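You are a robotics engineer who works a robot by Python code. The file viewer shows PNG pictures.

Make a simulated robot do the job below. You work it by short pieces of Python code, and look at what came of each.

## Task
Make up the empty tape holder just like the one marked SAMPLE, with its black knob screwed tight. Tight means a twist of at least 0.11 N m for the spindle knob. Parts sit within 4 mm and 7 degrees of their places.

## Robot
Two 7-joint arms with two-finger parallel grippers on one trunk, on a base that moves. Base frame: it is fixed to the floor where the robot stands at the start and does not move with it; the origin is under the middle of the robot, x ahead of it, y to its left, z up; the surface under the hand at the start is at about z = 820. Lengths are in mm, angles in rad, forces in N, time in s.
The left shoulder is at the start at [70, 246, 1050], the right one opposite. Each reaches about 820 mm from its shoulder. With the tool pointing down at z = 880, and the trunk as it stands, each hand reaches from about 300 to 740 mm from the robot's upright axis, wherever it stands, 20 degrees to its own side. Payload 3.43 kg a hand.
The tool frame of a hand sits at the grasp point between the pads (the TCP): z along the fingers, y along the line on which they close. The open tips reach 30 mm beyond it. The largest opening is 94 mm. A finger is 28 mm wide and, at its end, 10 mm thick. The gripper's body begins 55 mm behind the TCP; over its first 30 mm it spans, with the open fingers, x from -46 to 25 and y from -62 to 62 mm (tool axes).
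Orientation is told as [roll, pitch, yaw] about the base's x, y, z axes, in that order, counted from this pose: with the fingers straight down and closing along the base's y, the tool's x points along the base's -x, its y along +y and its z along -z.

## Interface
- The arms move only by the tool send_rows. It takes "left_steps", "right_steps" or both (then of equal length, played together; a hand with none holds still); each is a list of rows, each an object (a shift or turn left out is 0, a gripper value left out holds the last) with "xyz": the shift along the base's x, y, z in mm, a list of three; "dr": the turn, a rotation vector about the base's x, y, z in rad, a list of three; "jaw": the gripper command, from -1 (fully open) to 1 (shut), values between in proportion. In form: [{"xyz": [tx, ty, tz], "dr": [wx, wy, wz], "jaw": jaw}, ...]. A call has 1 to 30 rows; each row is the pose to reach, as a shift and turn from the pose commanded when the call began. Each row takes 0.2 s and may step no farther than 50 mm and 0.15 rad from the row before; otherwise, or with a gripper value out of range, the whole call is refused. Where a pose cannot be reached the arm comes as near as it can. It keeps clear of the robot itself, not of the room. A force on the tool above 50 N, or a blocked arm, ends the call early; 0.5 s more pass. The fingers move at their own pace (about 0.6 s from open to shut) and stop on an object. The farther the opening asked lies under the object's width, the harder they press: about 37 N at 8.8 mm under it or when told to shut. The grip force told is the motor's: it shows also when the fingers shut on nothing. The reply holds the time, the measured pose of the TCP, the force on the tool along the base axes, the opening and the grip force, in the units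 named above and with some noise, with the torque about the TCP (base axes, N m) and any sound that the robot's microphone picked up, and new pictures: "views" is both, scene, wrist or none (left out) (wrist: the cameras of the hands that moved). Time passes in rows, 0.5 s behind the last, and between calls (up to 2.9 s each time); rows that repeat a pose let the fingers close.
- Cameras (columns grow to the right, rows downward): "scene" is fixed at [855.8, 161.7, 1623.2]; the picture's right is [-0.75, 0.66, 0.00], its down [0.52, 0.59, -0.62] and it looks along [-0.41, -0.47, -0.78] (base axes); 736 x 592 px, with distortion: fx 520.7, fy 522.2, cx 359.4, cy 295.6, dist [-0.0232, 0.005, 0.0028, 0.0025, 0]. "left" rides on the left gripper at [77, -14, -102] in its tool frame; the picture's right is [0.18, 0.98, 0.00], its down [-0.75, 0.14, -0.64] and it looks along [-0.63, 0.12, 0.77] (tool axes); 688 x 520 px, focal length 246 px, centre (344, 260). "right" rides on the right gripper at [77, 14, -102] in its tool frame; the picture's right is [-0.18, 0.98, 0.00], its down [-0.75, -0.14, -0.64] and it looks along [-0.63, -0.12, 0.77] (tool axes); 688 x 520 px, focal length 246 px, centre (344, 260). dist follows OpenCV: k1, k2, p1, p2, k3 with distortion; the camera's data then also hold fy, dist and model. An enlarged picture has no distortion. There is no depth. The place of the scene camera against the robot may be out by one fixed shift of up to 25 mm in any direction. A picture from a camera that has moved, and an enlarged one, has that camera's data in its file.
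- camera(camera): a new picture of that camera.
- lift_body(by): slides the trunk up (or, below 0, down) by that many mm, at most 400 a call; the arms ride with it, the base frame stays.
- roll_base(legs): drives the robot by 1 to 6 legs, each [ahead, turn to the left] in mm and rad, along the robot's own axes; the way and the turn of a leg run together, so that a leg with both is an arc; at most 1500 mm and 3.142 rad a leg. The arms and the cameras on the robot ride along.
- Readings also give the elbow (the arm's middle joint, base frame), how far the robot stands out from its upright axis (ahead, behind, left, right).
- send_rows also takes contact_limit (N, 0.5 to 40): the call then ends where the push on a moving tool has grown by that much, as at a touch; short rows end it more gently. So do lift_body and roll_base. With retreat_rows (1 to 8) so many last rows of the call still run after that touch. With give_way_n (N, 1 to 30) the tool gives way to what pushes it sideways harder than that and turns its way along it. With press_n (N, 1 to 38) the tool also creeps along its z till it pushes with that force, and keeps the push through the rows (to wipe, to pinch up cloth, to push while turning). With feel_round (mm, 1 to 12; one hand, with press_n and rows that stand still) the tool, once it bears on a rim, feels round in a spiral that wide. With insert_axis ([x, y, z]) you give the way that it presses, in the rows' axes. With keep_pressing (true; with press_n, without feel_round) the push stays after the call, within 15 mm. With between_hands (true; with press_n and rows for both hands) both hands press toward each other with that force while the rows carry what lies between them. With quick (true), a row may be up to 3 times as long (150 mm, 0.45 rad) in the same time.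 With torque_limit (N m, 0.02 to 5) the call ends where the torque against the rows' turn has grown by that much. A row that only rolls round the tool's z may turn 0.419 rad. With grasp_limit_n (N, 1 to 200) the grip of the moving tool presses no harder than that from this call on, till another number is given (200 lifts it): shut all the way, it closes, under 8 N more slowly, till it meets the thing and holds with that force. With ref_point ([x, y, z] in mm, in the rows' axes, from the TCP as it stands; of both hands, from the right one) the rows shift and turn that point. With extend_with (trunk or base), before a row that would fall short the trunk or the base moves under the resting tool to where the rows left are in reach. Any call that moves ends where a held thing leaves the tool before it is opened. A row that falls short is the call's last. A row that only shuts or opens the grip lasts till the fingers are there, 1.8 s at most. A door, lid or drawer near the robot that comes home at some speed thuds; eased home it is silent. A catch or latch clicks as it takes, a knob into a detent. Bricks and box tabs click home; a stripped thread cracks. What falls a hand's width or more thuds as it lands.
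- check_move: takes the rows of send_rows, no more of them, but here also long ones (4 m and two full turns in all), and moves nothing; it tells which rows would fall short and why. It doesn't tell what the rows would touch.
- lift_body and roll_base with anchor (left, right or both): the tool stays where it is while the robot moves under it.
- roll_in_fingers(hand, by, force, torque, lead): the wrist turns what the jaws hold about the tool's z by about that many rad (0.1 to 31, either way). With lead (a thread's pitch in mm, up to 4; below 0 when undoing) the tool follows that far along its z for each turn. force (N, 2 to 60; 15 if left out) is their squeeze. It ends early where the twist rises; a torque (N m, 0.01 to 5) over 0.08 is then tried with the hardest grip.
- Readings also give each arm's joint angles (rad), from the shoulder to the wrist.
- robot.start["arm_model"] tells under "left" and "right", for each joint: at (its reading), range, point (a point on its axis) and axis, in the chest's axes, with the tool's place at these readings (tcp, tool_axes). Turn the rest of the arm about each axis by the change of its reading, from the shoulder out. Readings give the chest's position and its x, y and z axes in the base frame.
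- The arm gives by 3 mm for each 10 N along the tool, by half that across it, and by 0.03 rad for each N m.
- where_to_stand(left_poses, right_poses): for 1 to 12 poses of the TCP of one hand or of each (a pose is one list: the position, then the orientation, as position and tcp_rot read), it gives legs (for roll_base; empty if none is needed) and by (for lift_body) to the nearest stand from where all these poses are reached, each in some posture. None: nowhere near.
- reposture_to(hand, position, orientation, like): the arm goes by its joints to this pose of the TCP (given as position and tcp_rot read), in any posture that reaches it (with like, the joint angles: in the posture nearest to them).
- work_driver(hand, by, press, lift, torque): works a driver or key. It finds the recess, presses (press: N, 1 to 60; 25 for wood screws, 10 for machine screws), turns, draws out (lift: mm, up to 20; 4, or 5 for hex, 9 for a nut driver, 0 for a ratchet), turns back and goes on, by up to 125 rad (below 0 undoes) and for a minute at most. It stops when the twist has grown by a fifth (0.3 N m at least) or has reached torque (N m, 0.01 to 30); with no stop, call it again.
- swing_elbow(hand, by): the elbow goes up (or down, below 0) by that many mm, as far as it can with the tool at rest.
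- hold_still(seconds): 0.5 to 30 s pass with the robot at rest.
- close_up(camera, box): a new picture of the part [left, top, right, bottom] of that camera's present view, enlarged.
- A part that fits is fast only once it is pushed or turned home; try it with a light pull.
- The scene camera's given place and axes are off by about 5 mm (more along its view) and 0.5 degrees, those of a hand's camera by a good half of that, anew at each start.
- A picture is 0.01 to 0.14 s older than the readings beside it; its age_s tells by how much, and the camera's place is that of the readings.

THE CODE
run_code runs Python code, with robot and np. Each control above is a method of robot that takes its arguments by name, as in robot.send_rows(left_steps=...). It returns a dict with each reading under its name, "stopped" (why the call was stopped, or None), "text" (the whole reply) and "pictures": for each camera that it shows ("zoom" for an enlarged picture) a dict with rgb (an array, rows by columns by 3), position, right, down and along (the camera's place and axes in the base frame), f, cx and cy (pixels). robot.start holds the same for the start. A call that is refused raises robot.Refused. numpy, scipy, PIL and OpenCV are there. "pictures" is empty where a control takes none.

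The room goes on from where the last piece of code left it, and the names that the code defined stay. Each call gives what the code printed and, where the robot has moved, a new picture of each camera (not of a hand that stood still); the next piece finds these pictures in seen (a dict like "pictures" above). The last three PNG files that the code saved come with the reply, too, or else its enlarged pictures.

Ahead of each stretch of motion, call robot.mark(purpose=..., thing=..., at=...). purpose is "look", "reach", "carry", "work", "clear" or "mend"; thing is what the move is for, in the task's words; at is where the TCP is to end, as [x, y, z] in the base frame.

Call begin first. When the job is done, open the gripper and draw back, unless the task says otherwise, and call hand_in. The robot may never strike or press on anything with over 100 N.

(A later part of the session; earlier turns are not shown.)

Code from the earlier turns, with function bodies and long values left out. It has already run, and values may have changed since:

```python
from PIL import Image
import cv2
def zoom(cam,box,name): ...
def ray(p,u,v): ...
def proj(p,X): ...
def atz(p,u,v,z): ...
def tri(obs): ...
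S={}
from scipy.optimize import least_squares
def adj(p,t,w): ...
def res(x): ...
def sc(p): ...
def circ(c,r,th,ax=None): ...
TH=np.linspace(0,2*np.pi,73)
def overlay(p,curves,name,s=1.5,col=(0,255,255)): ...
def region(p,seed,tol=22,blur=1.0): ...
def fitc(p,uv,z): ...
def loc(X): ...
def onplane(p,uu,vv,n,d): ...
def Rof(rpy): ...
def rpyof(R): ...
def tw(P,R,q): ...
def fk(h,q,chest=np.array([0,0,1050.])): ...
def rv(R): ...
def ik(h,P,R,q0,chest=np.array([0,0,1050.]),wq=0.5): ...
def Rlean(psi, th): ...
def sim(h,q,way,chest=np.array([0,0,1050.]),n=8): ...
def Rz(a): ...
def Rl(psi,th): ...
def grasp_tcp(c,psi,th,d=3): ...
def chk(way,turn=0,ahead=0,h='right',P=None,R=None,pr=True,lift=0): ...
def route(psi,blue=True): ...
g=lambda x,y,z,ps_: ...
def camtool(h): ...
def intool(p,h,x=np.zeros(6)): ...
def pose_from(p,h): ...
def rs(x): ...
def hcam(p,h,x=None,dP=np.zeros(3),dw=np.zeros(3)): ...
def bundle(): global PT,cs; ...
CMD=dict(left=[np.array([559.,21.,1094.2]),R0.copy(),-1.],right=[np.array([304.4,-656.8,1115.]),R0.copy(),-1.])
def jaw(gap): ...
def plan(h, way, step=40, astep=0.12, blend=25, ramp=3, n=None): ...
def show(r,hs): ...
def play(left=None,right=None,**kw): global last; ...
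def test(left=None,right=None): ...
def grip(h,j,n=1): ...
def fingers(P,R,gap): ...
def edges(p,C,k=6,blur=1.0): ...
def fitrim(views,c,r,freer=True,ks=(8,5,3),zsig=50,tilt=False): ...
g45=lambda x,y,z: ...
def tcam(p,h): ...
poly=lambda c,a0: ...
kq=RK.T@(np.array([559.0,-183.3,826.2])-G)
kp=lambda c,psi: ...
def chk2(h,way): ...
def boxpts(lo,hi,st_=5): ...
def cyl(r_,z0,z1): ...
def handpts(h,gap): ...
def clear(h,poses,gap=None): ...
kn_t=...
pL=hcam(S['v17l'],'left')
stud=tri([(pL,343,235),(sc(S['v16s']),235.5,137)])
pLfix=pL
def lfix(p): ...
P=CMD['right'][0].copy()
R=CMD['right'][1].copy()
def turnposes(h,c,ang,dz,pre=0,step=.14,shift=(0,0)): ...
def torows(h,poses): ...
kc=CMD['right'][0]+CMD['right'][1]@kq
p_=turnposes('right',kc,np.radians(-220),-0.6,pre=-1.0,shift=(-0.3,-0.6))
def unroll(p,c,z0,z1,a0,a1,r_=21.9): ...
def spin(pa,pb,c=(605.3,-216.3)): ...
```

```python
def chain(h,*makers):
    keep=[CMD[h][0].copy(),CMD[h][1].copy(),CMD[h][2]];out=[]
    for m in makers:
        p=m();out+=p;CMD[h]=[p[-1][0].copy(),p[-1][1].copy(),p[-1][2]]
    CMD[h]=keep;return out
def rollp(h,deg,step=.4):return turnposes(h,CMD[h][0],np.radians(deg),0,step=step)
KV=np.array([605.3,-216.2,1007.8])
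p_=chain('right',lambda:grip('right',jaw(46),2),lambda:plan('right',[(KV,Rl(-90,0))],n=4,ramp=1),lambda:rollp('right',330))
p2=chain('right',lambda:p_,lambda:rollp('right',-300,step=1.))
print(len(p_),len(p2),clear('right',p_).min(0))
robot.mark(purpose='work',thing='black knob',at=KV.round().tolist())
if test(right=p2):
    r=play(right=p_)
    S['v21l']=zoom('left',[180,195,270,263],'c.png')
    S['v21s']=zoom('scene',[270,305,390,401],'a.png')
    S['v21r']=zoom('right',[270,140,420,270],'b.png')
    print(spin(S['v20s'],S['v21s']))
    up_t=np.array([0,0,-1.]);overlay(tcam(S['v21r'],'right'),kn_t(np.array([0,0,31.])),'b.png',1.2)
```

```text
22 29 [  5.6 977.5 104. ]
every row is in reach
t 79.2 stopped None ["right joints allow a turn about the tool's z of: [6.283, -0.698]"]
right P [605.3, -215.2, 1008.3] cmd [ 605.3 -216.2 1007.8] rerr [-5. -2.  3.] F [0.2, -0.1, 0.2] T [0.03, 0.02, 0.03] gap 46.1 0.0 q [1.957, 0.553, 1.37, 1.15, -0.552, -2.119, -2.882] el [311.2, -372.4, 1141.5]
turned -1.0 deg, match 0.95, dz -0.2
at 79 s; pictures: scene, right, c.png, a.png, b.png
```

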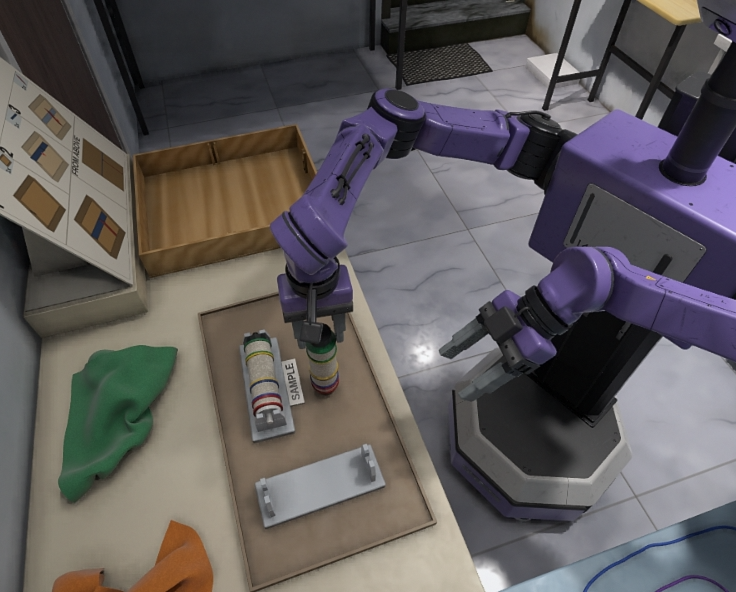

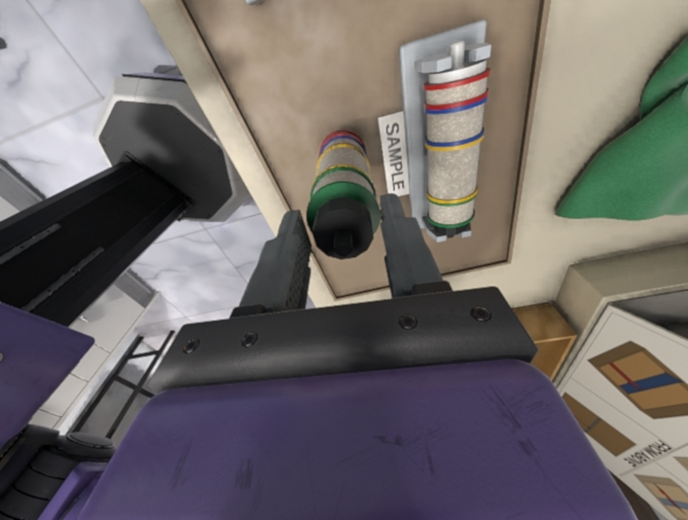

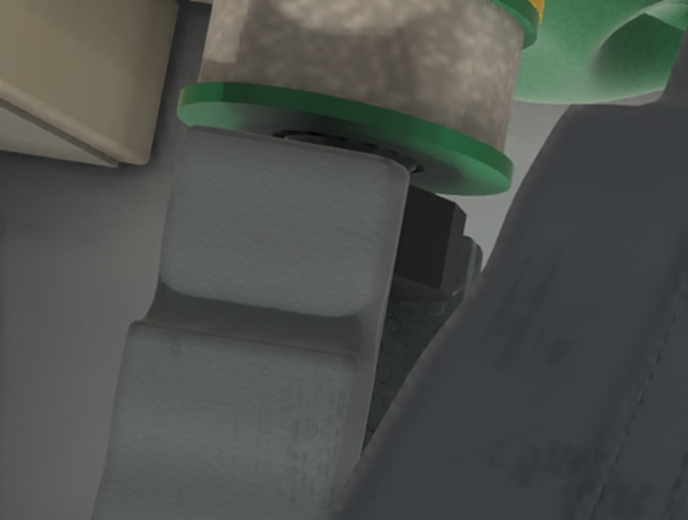

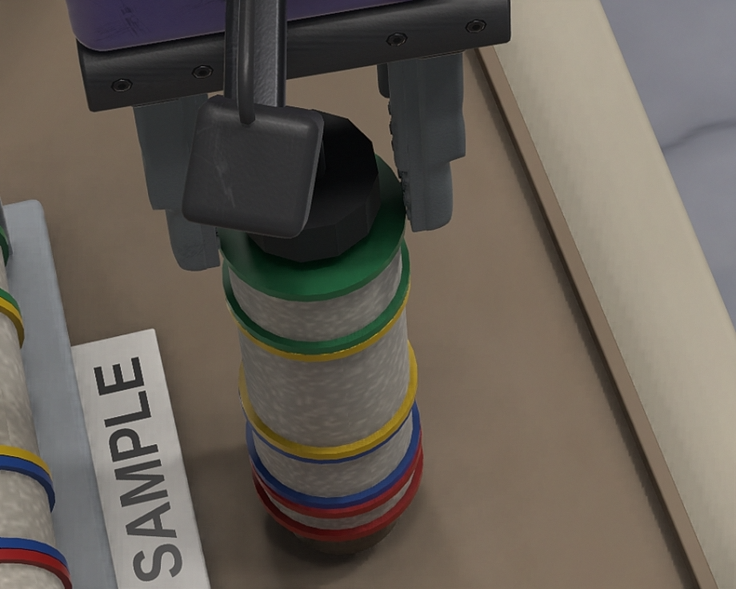

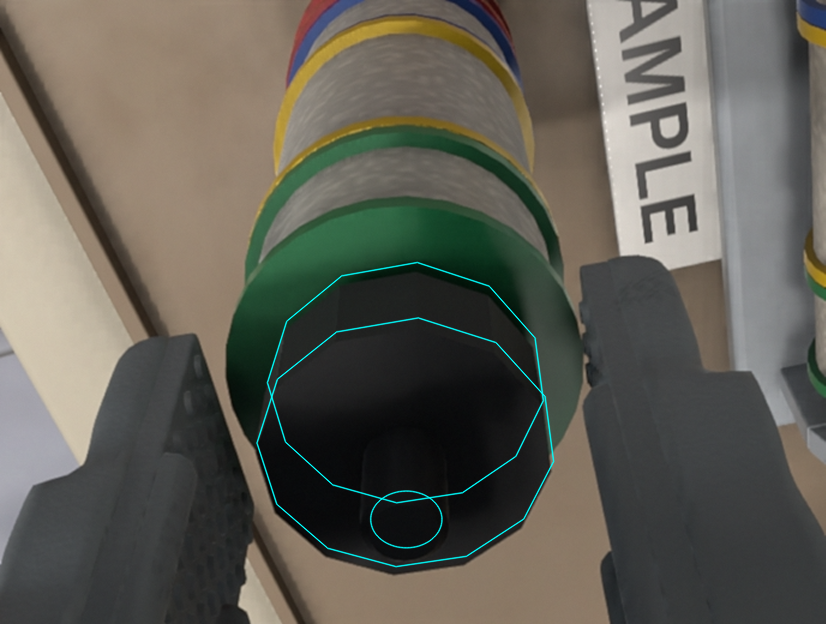

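```python
P=CMD['right'][0]+[-0.4,-0.5,0];R=CMD['right'][1]
r=play(right=[(P,R,1.)]*3,grasp_limit_n=40)
p_=rollp('right',-300,step=.32)
r=play(right=p_,press_n=8,torque_limit=0.1)
S['v22l']=zoom('left',[180,195,270,263],'c.png')
S['v22s']=zoom('scene',[270,305,390,401],'a.png')
S['v22r']=zoom('right',[270,140,420,270],'b.png')
print(spin(S['v21s'],S['v22s']))
```

```text
t 80.2 stopped None ['left_mean force: [-0.38, -0.42, 0.38]', 'right_mean force: [0.14, 0.72, 0.44]', "right joints allow a turn about the tool's z of: [6.283, -0.698]"]
right P [605.8, -216.4, 1008.8] cmd [ 604.9 -216.7 1007.8] rerr [-3. -3.  3.] F [0.4, 2.0, 0.2] T [0.08, -0.03, 0.03] gap 33.7 37.1 q [1.958, 0.559, 1.37, 1.155, -0.552, -2.115, -2.883] el [311.6, -376.0, 1144.0]
t 84.3 stopped None ["right joints allow a turn about the tool's z of: [1.571, -5.934]"]
right P [604.9, -216.8, 1006.1] cmd [ 604.9 -216.7 1007.8] rerr [ 2. -3.  6.] F [-0.1, 0.9, 9.8] T [0.08, 0.11, 0.04] gap 33.6 37.0 q [2.457, -0.031, 0.042, 1.152, 0.459, -1.552, 1.55] el [275.7, -235.1, 1258.2]
turned -1.5 deg, match 0.95, dz 0.2
at 84 s; pictures: scene, right, c.png, a.png, b.png
```

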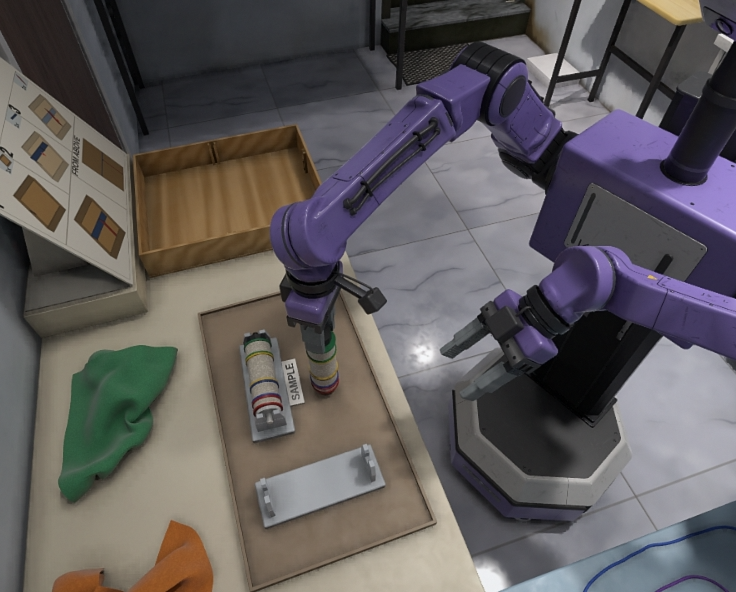

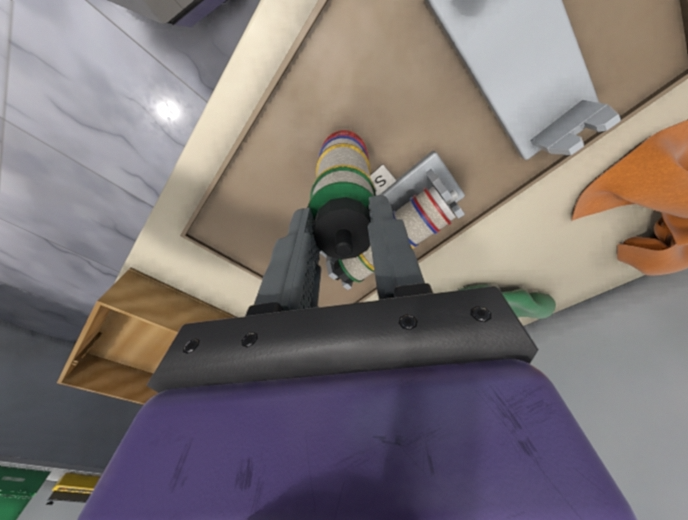

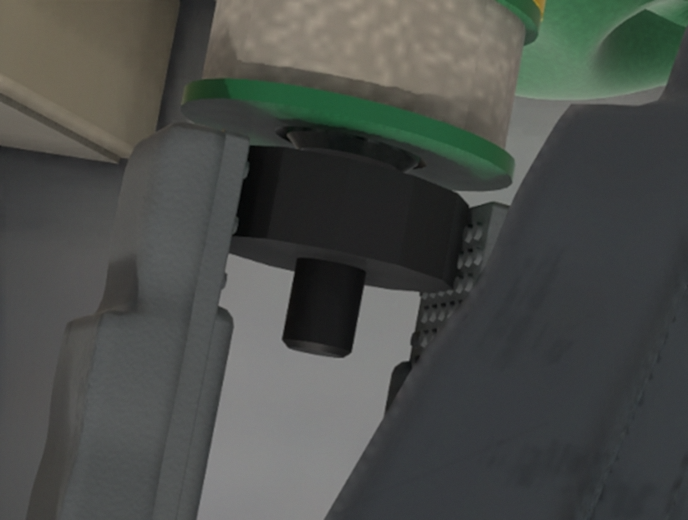

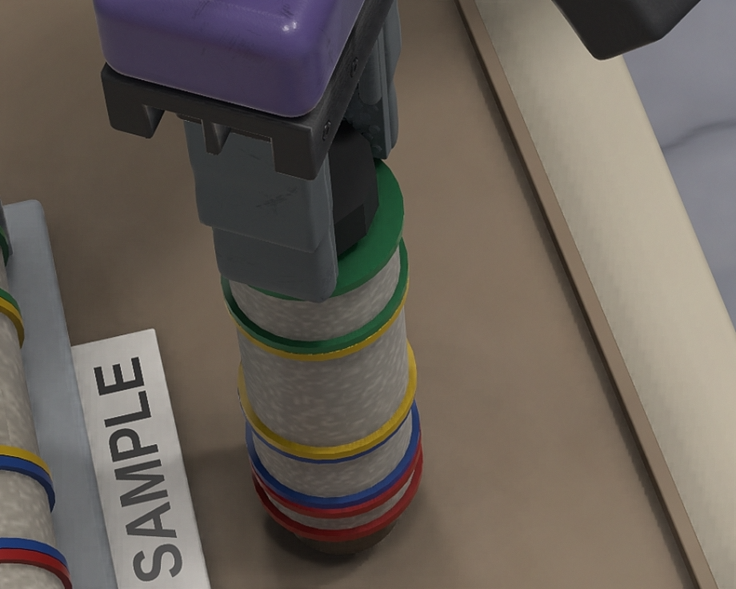

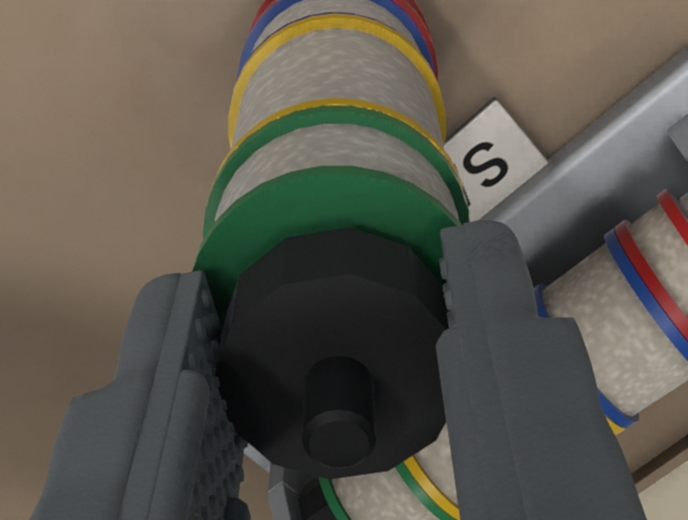

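```python
def resync(h,r):
    CMD[h][0][2]=r[h+'_position'][2]-0.3*r[h+'_wrist_force'][2]
    if r['stopped']:
        CMD[h][0][:2]=[604.9,-216.7];CMD[h][1]=Rl(np.degrees(r[h+'_tcp_rot'][2]),0)
def windback(z,deg):
    P,R,J=CMD['right'];P=np.r_[P[:2],z]
    p_=chain('right',lambda:[(P,R,1.),(P,R,jaw(44)),(P,R,jaw(44))],lambda:rollp('right',deg))
    return play(right=p_)
resync('right',r)
r=windback(1007.2,300)
P,R,J=CMD['right'];dz=1007.4-r['right_position'][2];print(dz)
if not r['stopped'] and abs(dz)<3:
    r=play(right=[(P+[0,0,dz if abs(dz)>1.2 else 0],R,1.)]*3)
    r=play(right=rollp('right',-300,step=.32),press_n=8,torque_limit=0.1)
S['v23l']=zoom('left',[180,195,270,263],'c.png')
S['v23s']=zoom('scene',[270,305,390,401],'a.png')
print(spin(S['v22s'],S['v23s']))
```

```text
t 88.5 stopped None ["right joints allow a turn about the tool's z of: [6.283, -0.698]"]
right P [605.4, -217.3, 1006.5] cmd [ 604.9 -216.7 1007.2] rerr [-2.  1.  4.] F [0.8, 0.6, 0.1] T [0.04, -0.02, -0.01] gap 43.6 0.0 q [2.046, 0.532, 1.21, 1.148, -0.487, -2.019, -2.967] el [309.2, -369.0, 1163.0]
0.8999999999999773
t 89.5 stopped None ['left_mean force: [0.01, 0.06, -0.34]', 'right_mean force: [-0.16, -0.14, 0.33]', "right joints allow a turn about the tool's z of: [6.283, -0.698]"]
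right P [605.8, -217.5, 1006.2] cmd [ 604.9 -216.7 1007.2] rerr [-1.  3.  2.] F [0.5, 0.4, 0.5] T [0.0, 0.0, -0.02] gap 33.7 36.9 q [2.046, 0.531, 1.208, 1.147, -0.487, -2.018, -2.965] el [309.2, -369.0, 1163.0]
t 93.6 stopped None ["right joints allow a turn about the tool's z of: [1.571, -5.934]"]
right P [605.5, -216.5, 1005.4] cmd [ 604.9 -216.7 1007.2] rerr [-2. -7.  6.] F [-0.6, -0.6, 6.7] T [0.04, 0.12, 0.05] gap 33.7 37.2 q [2.461, -0.099, -0.047, 1.159, 0.562, -1.545, 1.492] el [274.8, -218.7, 1255.9]
turned -1.5 deg, match 0.93, dz -0.8
at 94 s; pictures: scene, c.png, a.png
```

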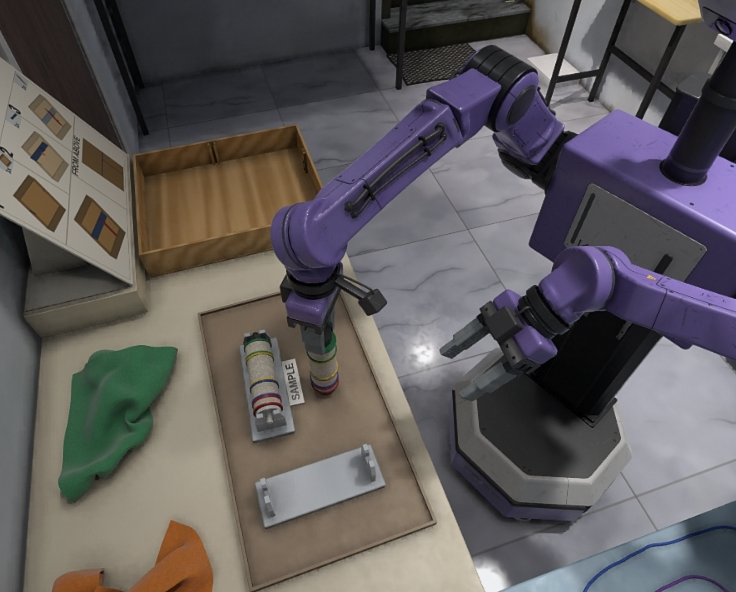

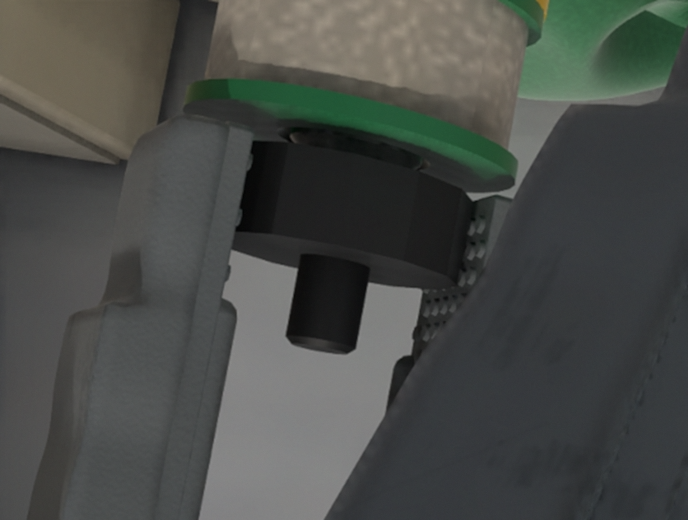

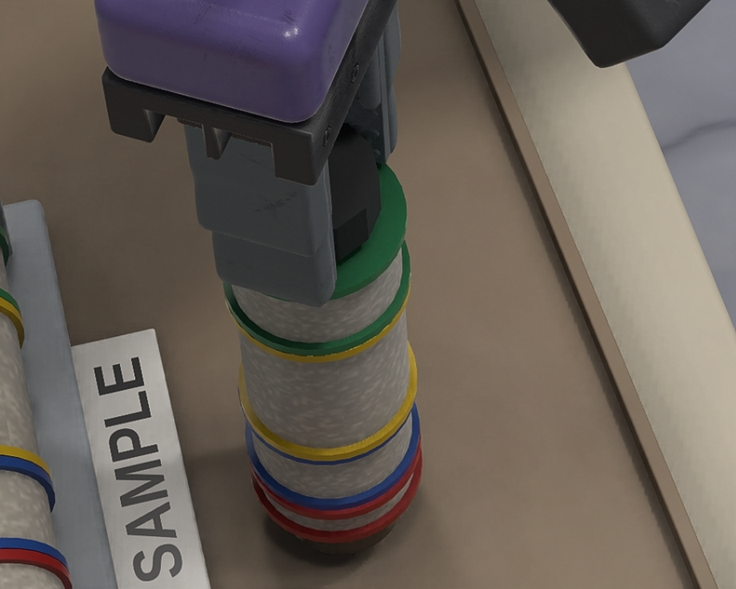

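```python
import re
prev=S['v23s']
for i in range(3):
    resync('right',r)
    r=windback(1007.2,300)
    if r['stopped']:break
    P,R,J=CMD['right'];dz=1006.5-r['right_position'][2]
    r=play(right=[(P+[0,0,dz if abs(dz)>1.2 else 0],R,1.)]*3)
    r=play(right=rollp('right',-300,step=.28),press_n=10,torque_limit=0.1)
    cur=zoom('scene',[270,305,390,401],'a.png');s_=spin(prev,cur);print(i,s_);prev=cur
    a_,m_,_=map(float,re.findall(r'-?\d+\.\d+',s_))
    if r['stopped'] or abs(a_)>8 or m_<.7:break
S['v24s']=prev
S['v24l']=zoom('left',[180,195,270,263],'c.png')
S['v24r']=zoom('right',[270,140,420,270],'b.png')
```

```text
t 97.9 stopped None ["right joints allow a turn about the tool's z of: [6.283, -0.698]"]
right P [605.0, -217.8, 1006.1] cmd [ 604.9 -216.7 1007.2] rerr [-3.  1.  0.] F [0.3, 0.3, 0.1] T [-0.01, -0.01, 0.0] gap 43.7 0.0 q [2.1, 0.515, 1.108, 1.154, -0.449, -1.953, -3.014] el [304.6, -368.3, 1168.1]
t 98.8 stopped None ['left_mean force: [0.19, 0.04, -0.02]', 'right_mean force: [0.09, 0.15, 0.44]', "right joints allow a turn about the tool's z of: [6.283, -0.698]"]
right P [605.5, -218.0, 1005.7] cmd [ 604.9 -216.7 1007.2] rerr [-2.  0.  3.] F [0.2, -0.2, 0.1] T [-0.04, -0.05, -0.02] gap 34.0 37.0 q [2.098, 0.515, 1.108, 1.15, -0.447, -1.955, -3.019] el [306.1, -365.4, 1172.7]
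t 103.4 stopped None ["right joints allow a turn about the tool's z of: [1.571, -5.934]"]
right P [604.7, -216.9, 1003.4] cmd [ 604.9 -216.7 1007.2] rerr [-2. -6.  2.] F [0.7, -0.8, 11.0] T [0.01, -0.02, 0.05] gap 34.0 36.8 q [2.452, -0.134, -0.098, 1.155, 0.625, -1.55, 1.466] el [275.1, -211.1, 1252.1]
0 turned -2.0 deg, match 0.94, dz -0.4
t 107.8 stopped None ["right joints allow a turn about the tool's z of: [6.283, -0.698]"]
right P [605.9, -217.1, 1005.0] cmd [ 604.9 -216.7 1007.2] rerr [-0.  0.  1.] F [0.6, 0.6, -0.6] T [0.0, -0.01, 0.0] gap 44.0 0.0 q [2.094, 0.513, 1.112, 1.15, -0.45, -1.957, -3.014] el [306.0, -368.6, 1169.8]
t 108.5 stopped None ['left_mean force: [0.18, 0.6, -0.02]', 'right_mean force: [-0.31, 0.31, 0.27]', "right joints allow a turn about the tool's z of: [6.283, -0.698]"]
right P [608.0, -217.8, 1005.8] cmd [ 604.9 -216.7 1008.7] rerr [ 1.  1. -1.] F [-0.5, 0.9, -0.1] T [0.01, 0.02, 0.02] gap 34.0 36.9 q [2.073, 0.52, 1.154, 1.145, -0.464, -1.986, -2.991] el [307.0, -367.3, 1167.1]
t 113.0 stopped None ["right joints allow a turn about the tool's z of: [1.571, -5.934]"]
right P [607.3, -216.5, 1005.2] cmd [ 604.9 -216.7 1008.7] rerr [-1. -4.  4.] F [-0.3, 1.4, 10.3] T [0.18, 0.03, 0.01] gap 34.0 37.1 q [2.45, -0.117, -0.072, 1.152, 0.593, -1.548, 1.48] el [275.5, -218.0, 1253.1]
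1 turned -5.0 deg, match 0.96, dz -0.4
t 117.3 stopped None ["right joints allow a turn about the tool's z of: [6.283, -0.698]"]
right P [606.6, -217.7, 1003.0] cmd [ 604.9 -216.7 1007.2] rerr [2. 1. 5.] F [0.6, 0.1, 0.0] T [-0.04, -0.01, -0.01] gap 44.1 0.1 q [2.098, 0.515, 1.105, 1.152, -0.449, -1.948, -3.025] el [306.7, -369.2, 1173.3]
t 118.0 stopped None ['left_mean force: [-0.05, 0.01, -0.42]', 'right_mean force: [0.06, -0.09, -1.25]', "right joints allow a turn about the tool's z of: [6.283, -0.698]"]
right P [606.3, -217.1, 1006.7] cmd [ 604.9 -216.7 1010.7] rerr [1. 2. 3.] F [0.4, 0.1, -1.4] T [0.0, 0.04, -0.01] gap 34.0 37.3 q [2.077, 0.522, 1.152, 1.147, -0.461, -1.986, -2.993] el [306.9, -366.5, 1165.9]
t 125.4 stopped None ["right joints allow a turn about the tool's z of: [1.571, -5.934]"]
right P [605.4, -215.4, 1003.0] cmd [ 604.9 -216.7 1010.7] rerr [-1. -5.  5.] F [-1.3, -0.4, 9.9] T [0.08, 0.02, 0.06] gap 34.0 36.3 q [2.456, -0.117, -0.072, 1.159, 0.593, -1.545, 1.477] el [275.9, -213.5, 1251.5]
2 turned -26.5 deg, match 0.20, dz 2.0
at 126 s; pictures: scene, right, a.png, c.png, b.png
```

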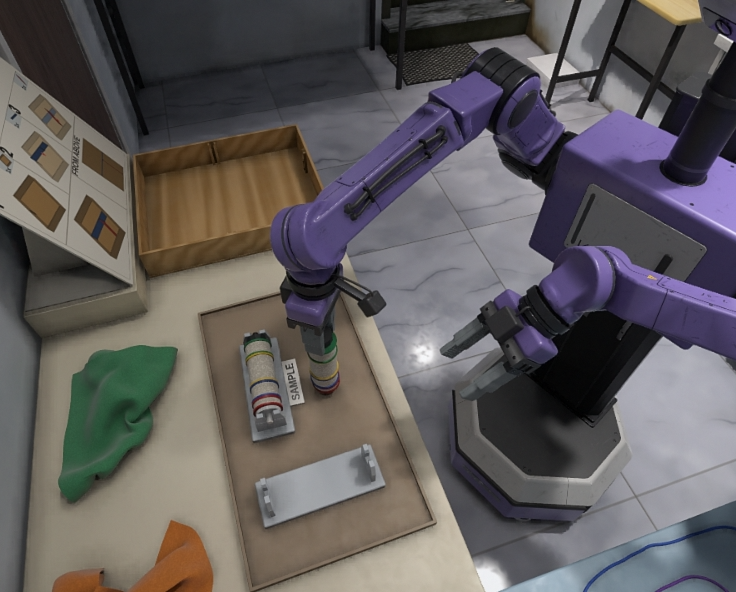

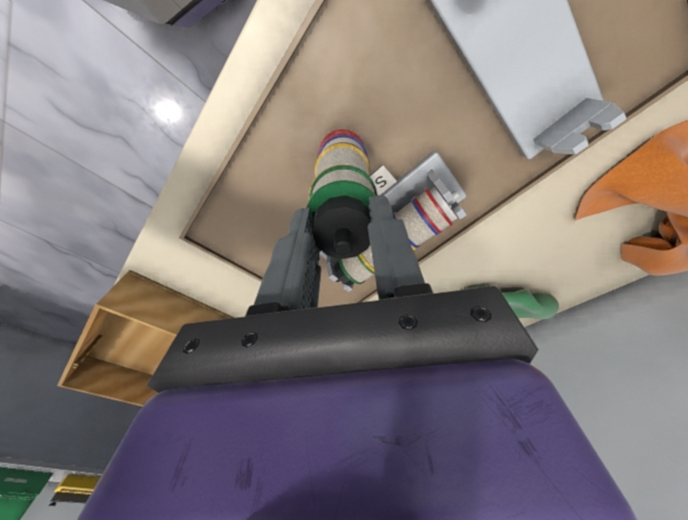

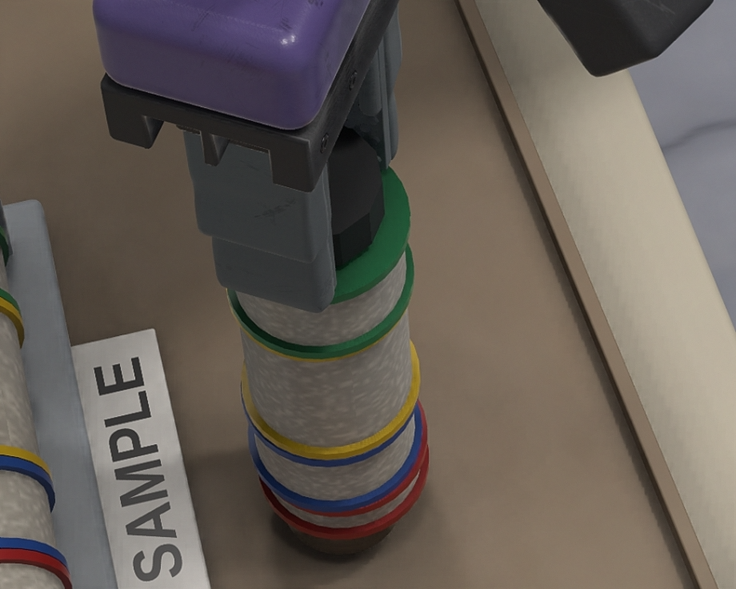

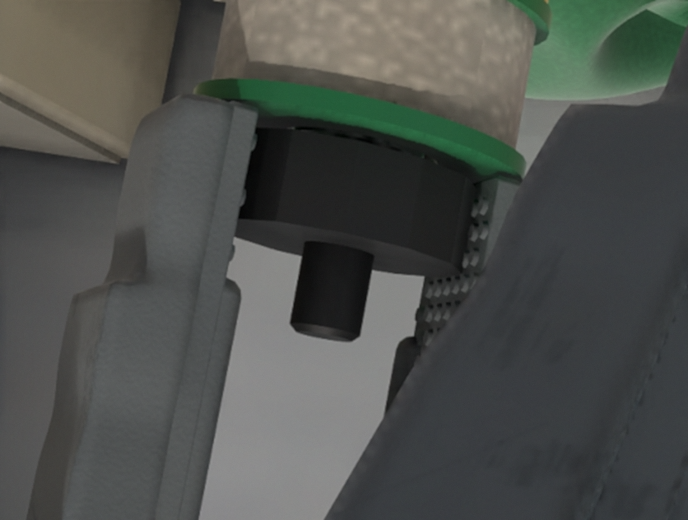

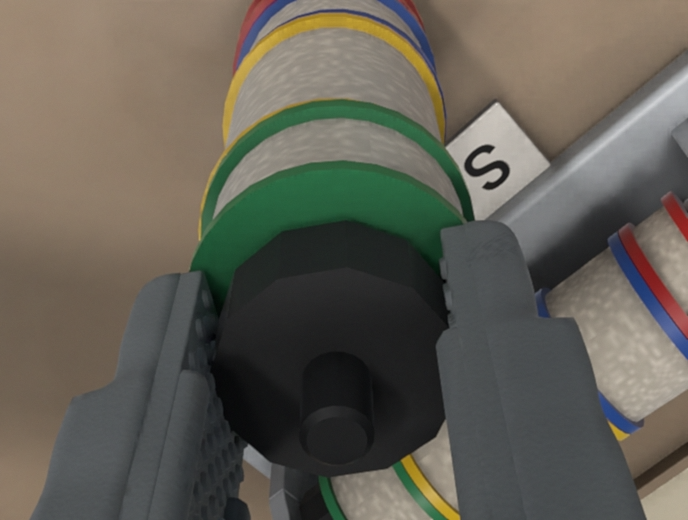

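```python
pT=tcam(S['v24r'],'right')
gq=fitrim([pT],[0,0.3,33.5],23.85,freer=False,ks=(10,6,3),zsig=5);print('green top in tool',gq)
obs=[(346,267,0),(285,280,-1),(240,327,-2),(408,290,1),(334,474,6),(393,468,5),(270,452,-5),(437,428,4)]
def f(x):
    return np.concatenate([proj(pT,[x[0]+18*np.cos(x[3]+k*np.pi/6),x[1]+18*np.sin(x[3]+k*np.pi/6),x[2]])[0]-[u_,v] for u_,v,k in obs])
s=least_squares(f,[0,0,17,0]);print('knob top in tool',s.x,s.cost)
pL=lfix(S['v24l']);pS=sc(S['v24s'])
Pm=np.array([605.6,-215.6,1003.5]);Rm=Rof(r['right_tcp_rot'])
g_=fitrim([pS,pL],[606,-215.5,972],23.85);print(g_,pose_from(S['v24r'],'right')[0])
cv=fingers(Pm,Rm,36)+[circ(g_[0][:3],23.85,TH)]+fingers(Pm,Rm,54)
overlay(pL,cv,'c.png',1.6);overlay(pS,cv,'a.png',1.4)
overlay(pT,[circ(gq[0][:3],23.85,TH)]+kn_t(np.r_[s.x[:2],s.x[2]+14],s.x[3]-np.pi/12),'b.png',1.2)
```

```text
green top in tool (array([ 1.57,  0.5 , 33.62, 23.85, -0.  ,  0.  ]), 39)
knob top in tool [-2.64 -0.21 20.27  0.25] 121.59802753239538
(array([ 606.4 , -214.81,  971.89,   25.04,   -0.  ,    0.  ]), 66) [ 604.6  -216.55 1003.85]
at 126 s; pictures: c.png, a.png, b.png
```

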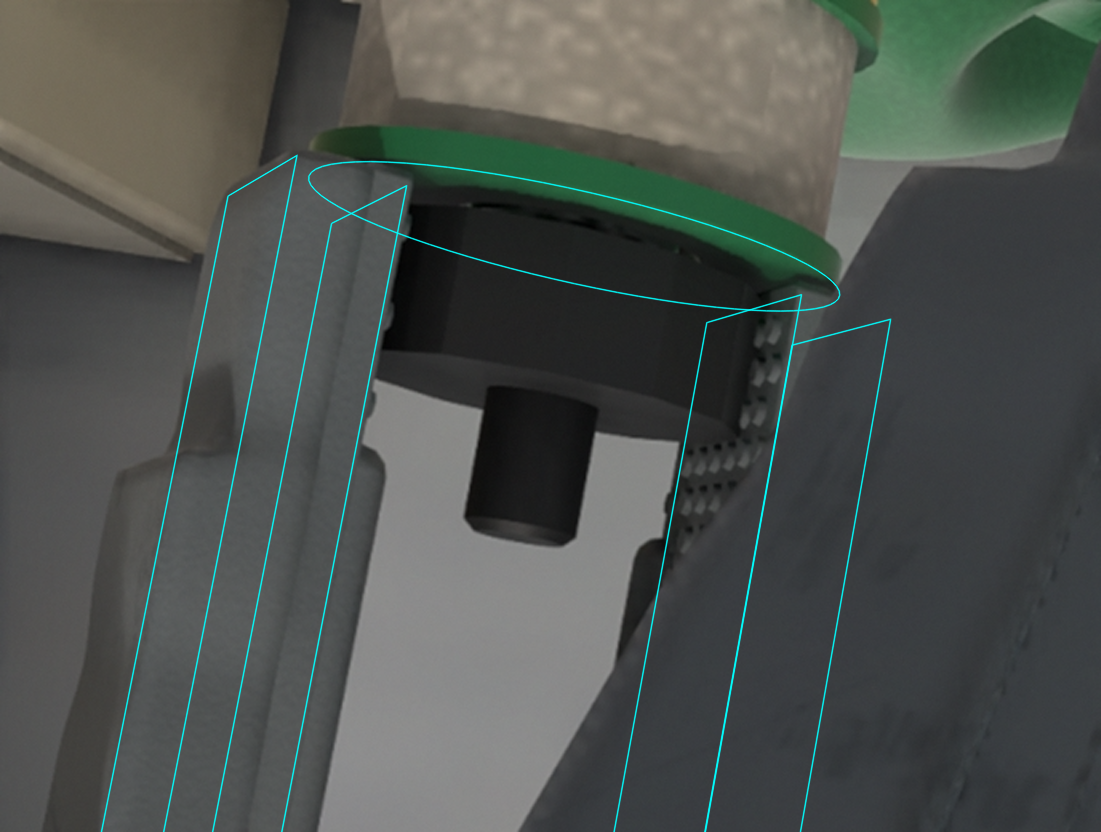

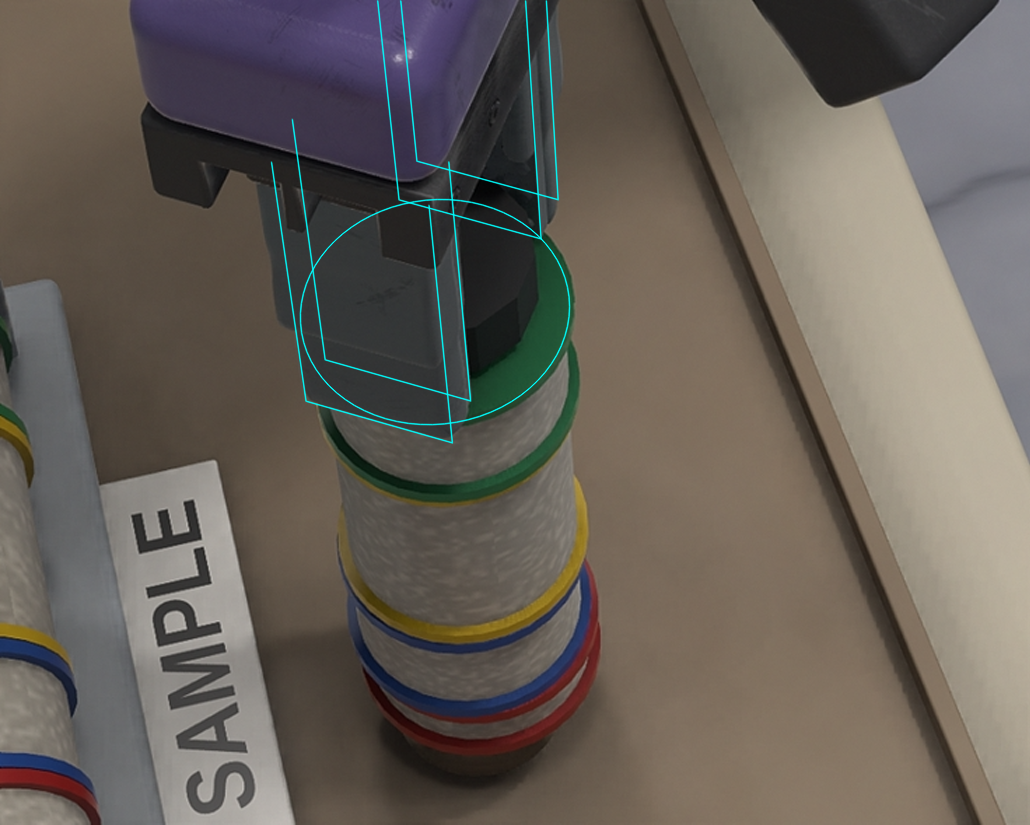

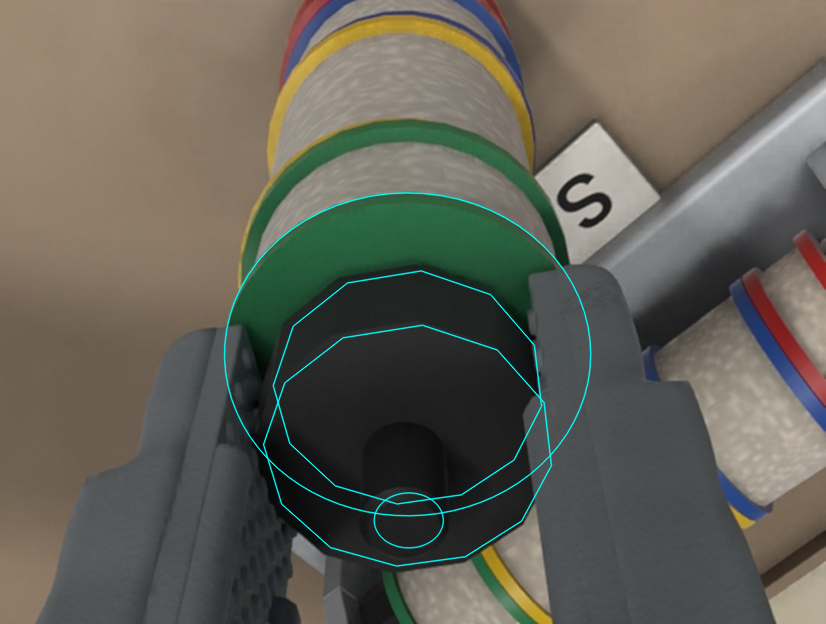

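```python
CMD['right'][0]=np.array([605.5,-216.2,1003.3-3.6])
P,R,J=CMD['right'];P1=np.array([605.2,-216.2,1003.3]);P2=P1+[0,0,4]
p_=chain('right',lambda:[(P1,R,1.),(P1,R,jaw(44)),(P1+[0,0,1],R,jaw(44)),(P2,R,jaw(44))],lambda:rollp('right',60))
r=play(right=p_)
print(pose_from(robot.camera(camera='right')['pictures']['right'],'right')[0])
dz=1007.3-r['right_position'][2]
P,R,J=CMD['right']
r=play(right=[(P+[0,0,dz if dz>1.5 else 0],R,1.)]*3,grasp_limit_n=200)
sA=zoom('scene',[270,305,390,401],'a.png')
r=play(right=grip('right',1.,5)+rollp('right',-80,step=.062),press_n=32,torque_limit=0.19)
print(r['text'])
S['v25s']=zoom('scene',[270,305,390,401],'a.png');print(spin(sA,S['v25s']))
S['v25l']=zoom('left',[180,195,270,263],'c.png')
S['v25r']=zoom('right',[270,140,420,270],'b.png')
```

```text
t 127.8 stopped None ["right joints allow a turn about the tool's z of: [2.618, -4.887]"]
right P [604.9, -217.1, 1004.4] cmd [ 605.2 -216.2 1007.3] rerr [ 3. -2.  1.] F [-0.4, 0.2, -1.5] T [0.02, 0.0, 0.0] gap 46.6 9.9 q [2.457, 0.026, 0.122, 1.162, 0.356, -1.546, 0.557] el [275.9, -248.7, 1255.3]
[ 603.84 -217.   1003.35]
t 128.4 stopped None ['left_mean force: [0.28, -0.3, 0.45]', 'right_mean force: [-0.13, -0.18, -1.64]', "right joints allow a turn about the tool's z of: [2.618, -4.887]"]
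right P [606.3, -216.9, 1007.0] cmd [ 605.2 -216.2 1010.2] rerr [ 1. -0. -1.] F [-0.3, 0.7, -2.4] T [0.05, 0.0, -0.01] gap 46.1 35.5 q [2.457, 0.024, 0.124, 1.154, 0.361, -1.56, 0.565] el [275.9, -248.7, 1255.3]
t 133.1 stopped stopped in row 15 (right hand): the torque grew by the amount asked; the commanded pose is now the measured one ["right joints allow a turn about the tool's z of: [2.094, -5.411]", 'stopped in row 15 (right hand): the torque grew by the amount asked; the commanded pose is now the measured one']
right P [606.2, -217.9, 993.0] cmd [ 605.2 -216.2 1010.2] rerr [-11. -13. 861.] F [-0.2, 1.1, 3.2] T [0.03, 0.03, -0.05] gap 46.3 35.3 q [2.459, -0.058, 0.012, 1.187, 0.464, -1.489, 1.005] el [274.9, -231.1, 1255.5]
clock: 133.1
left_position: [492.9, -22.0, 1018.3]
left_tcp_rot: [0.004, -0.786, -0.442]
left_wrist_force: [-1.0, 0.0, 0.2]
left_ft_torque: [0.0, -0.06, -0.02]
left_finger_gap: 60.0
left_grasp_force: 0.1
left_joint angles: [2.208, 0.482, 1.288, 2.023, -1.478, -1.189, 1.588]
left_elbow: [293.9, 356.2, 1200.6]
right_position: [606.2, -217.9, 993.0]
right_tcp_rot: [0.004, -0.016, -0.535]
right_wrist_force: [-0.2, 1.1, 3.2]
right_ft_torque: [0.03, 0.03, -0.05]
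right_finger_gap: 46.3
right_grasp_force: 35.3
right_joint angles: [2.459, -0.058, 0.012, 1.187, 0.464, -1.489, 1.005]
right_elbow: [274.9, -231.1, 1255.5]
right joints allow a turn about the tool's z of: [2.094, -5.411]
trunk travel left (down, up): [-629.0, 211.0]
robot x, y, heading: [0.2, 2.0, 0.002]
stands out: [659.0, 272.0, 422.0, 309.0]
chest position: [-0.5, 0.2, 1048.9]
chest axes: [[1.0, 0.0, 0.0002], [0.0, 1.0, -0.0001], [-0.0002, 0.0001, 1.0]]
stopped in row 15 (right hand): the torque grew by the amount asked; the commanded pose is now the measured one
turned 31.5 deg, match 0.17, dz 1.6
at 133 s; pictures: scene, right, a.png, c.png, b.png
```

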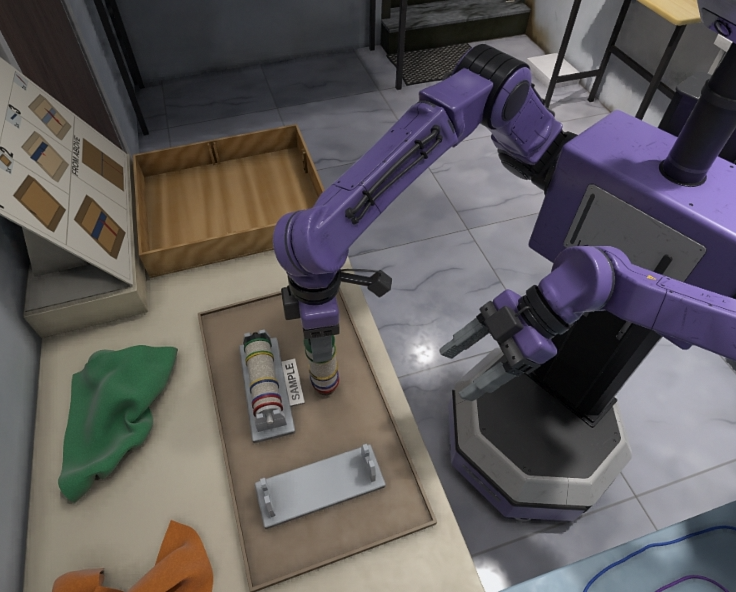

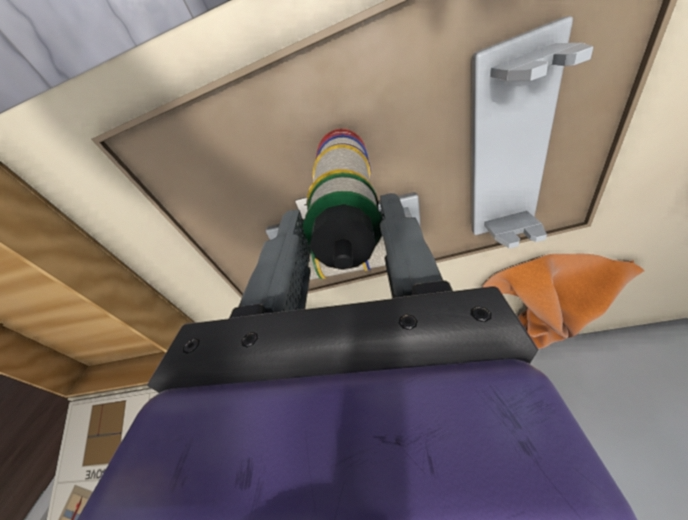

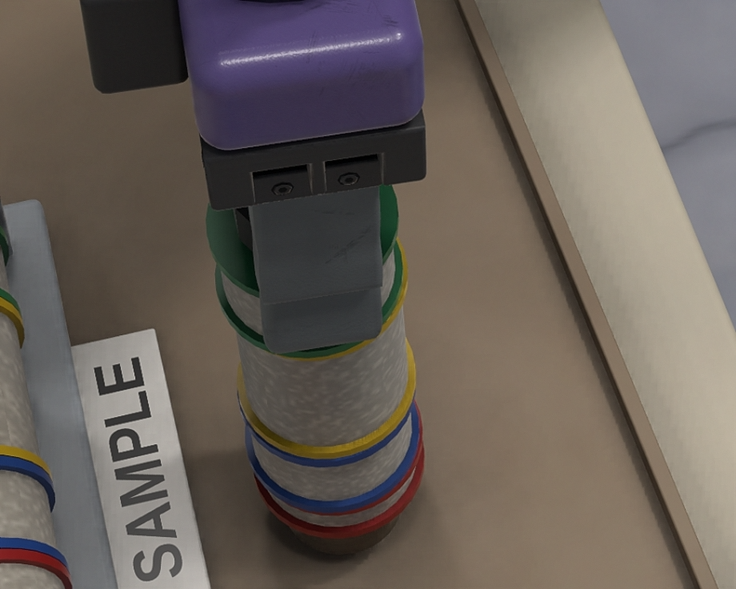

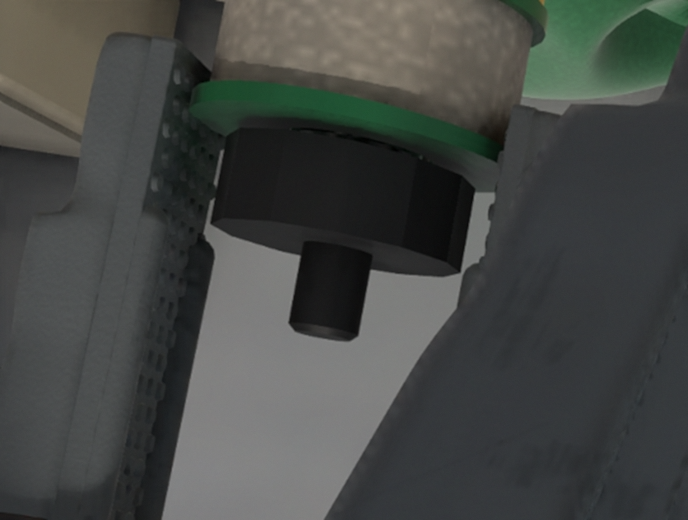

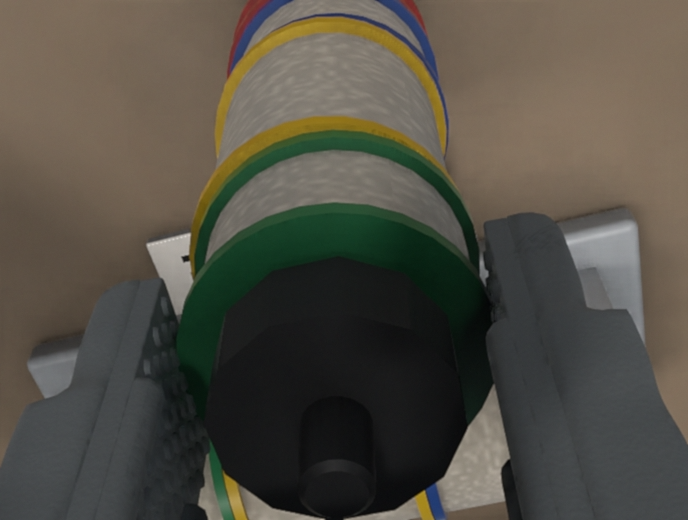

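```python
def knobfit(p,obs,z0):
    pT=tcam(p,'right')
    def f(x):return np.concatenate([proj(pT,[x[0]+18*np.cos(x[3]+k*np.pi/6),x[1]+18*np.sin(x[3]+k*np.pi/6),x[2]+14*b])[0]-[u_,v] for u_,v,k,b in obs])
    s=least_squares(f,[0,0,z0,0]);return s.x,s.cost
print(knobfit(S['v24r'],[(346,267,0,0),(285,280,-1,0),(408,290,1,0),(334,474,6,0),(393,468,5,0),(270,452,-5,0),(348,221,0,1),(285,231,-1,1)],17))
x_,c_=knobfit(S['v25r'],[(337,258,0,1),(272,273,-1,1),(401,276,1,1),(226,315,-2,1),(256,496,-5,0),(395,510,5,0),(448,468,4,0)],7);print(x_,c_)
CMD['right']=[np.array([605.9,-217.6,993.0]),Rof(r['right_tcp_rot']),1.]
# tool-frame angle a is base angle 180+yaw-a; flats square when a vertex is at 15 deg
psi=np.degrees(r['right_tcp_rot'][2])-(np.degrees(x_[3])-15)+30;print(psi)
robot.mark(purpose='mend',thing='black knob',at=[605,-216,1008])
p_=chain('right',lambda:grip('right',jaw(56),3),lambda:plan('right',[([605.3,-216.3,1007.8],Rl(psi,0))],step=10,astep=.13,ramp=1))
r=play(right=p_)
S['v26l']=zoom('left',[180,195,270,263],'c.png')
S['v26s']=zoom('scene',[270,305,390,401],'a.png')
S['v26r']=zoom('right',[270,140,420,270],'b.png');print(pose_from(S['v26r'],'right')[0])
overlay(tcam(S['v26r'],'right'),kn_t(np.array([0,0,34.])),'b.png',1.2)
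```

```text
(array([-1.  , -0.07, 17.99,  0.26]), np.float64(74.29015835805849))
[-1.26 -0.95  7.91  0.22] 223.99099920526376
1.9309064717085178
t 135.6 stopped None ["right joints allow a turn about the tool's z of: [2.618, -4.712]"]
right P [606.4, -216.1, 1006.3] cmd [ 605.3 -216.3 1007.8] rerr [ 0. -2. -2.] F [-0.7, 1.3, -0.5] T [-0.04, -0.03, -0.01] gap 56.3 0.1 q [2.45, 0.026, 0.129, 1.147, 0.354, -1.557, 0.536] el [276.5, -246.3, 1253.4]
[ 605.03 -215.41 1005.5 ]
at 136 s; pictures: scene, right, c.png, a.png, b.png
```

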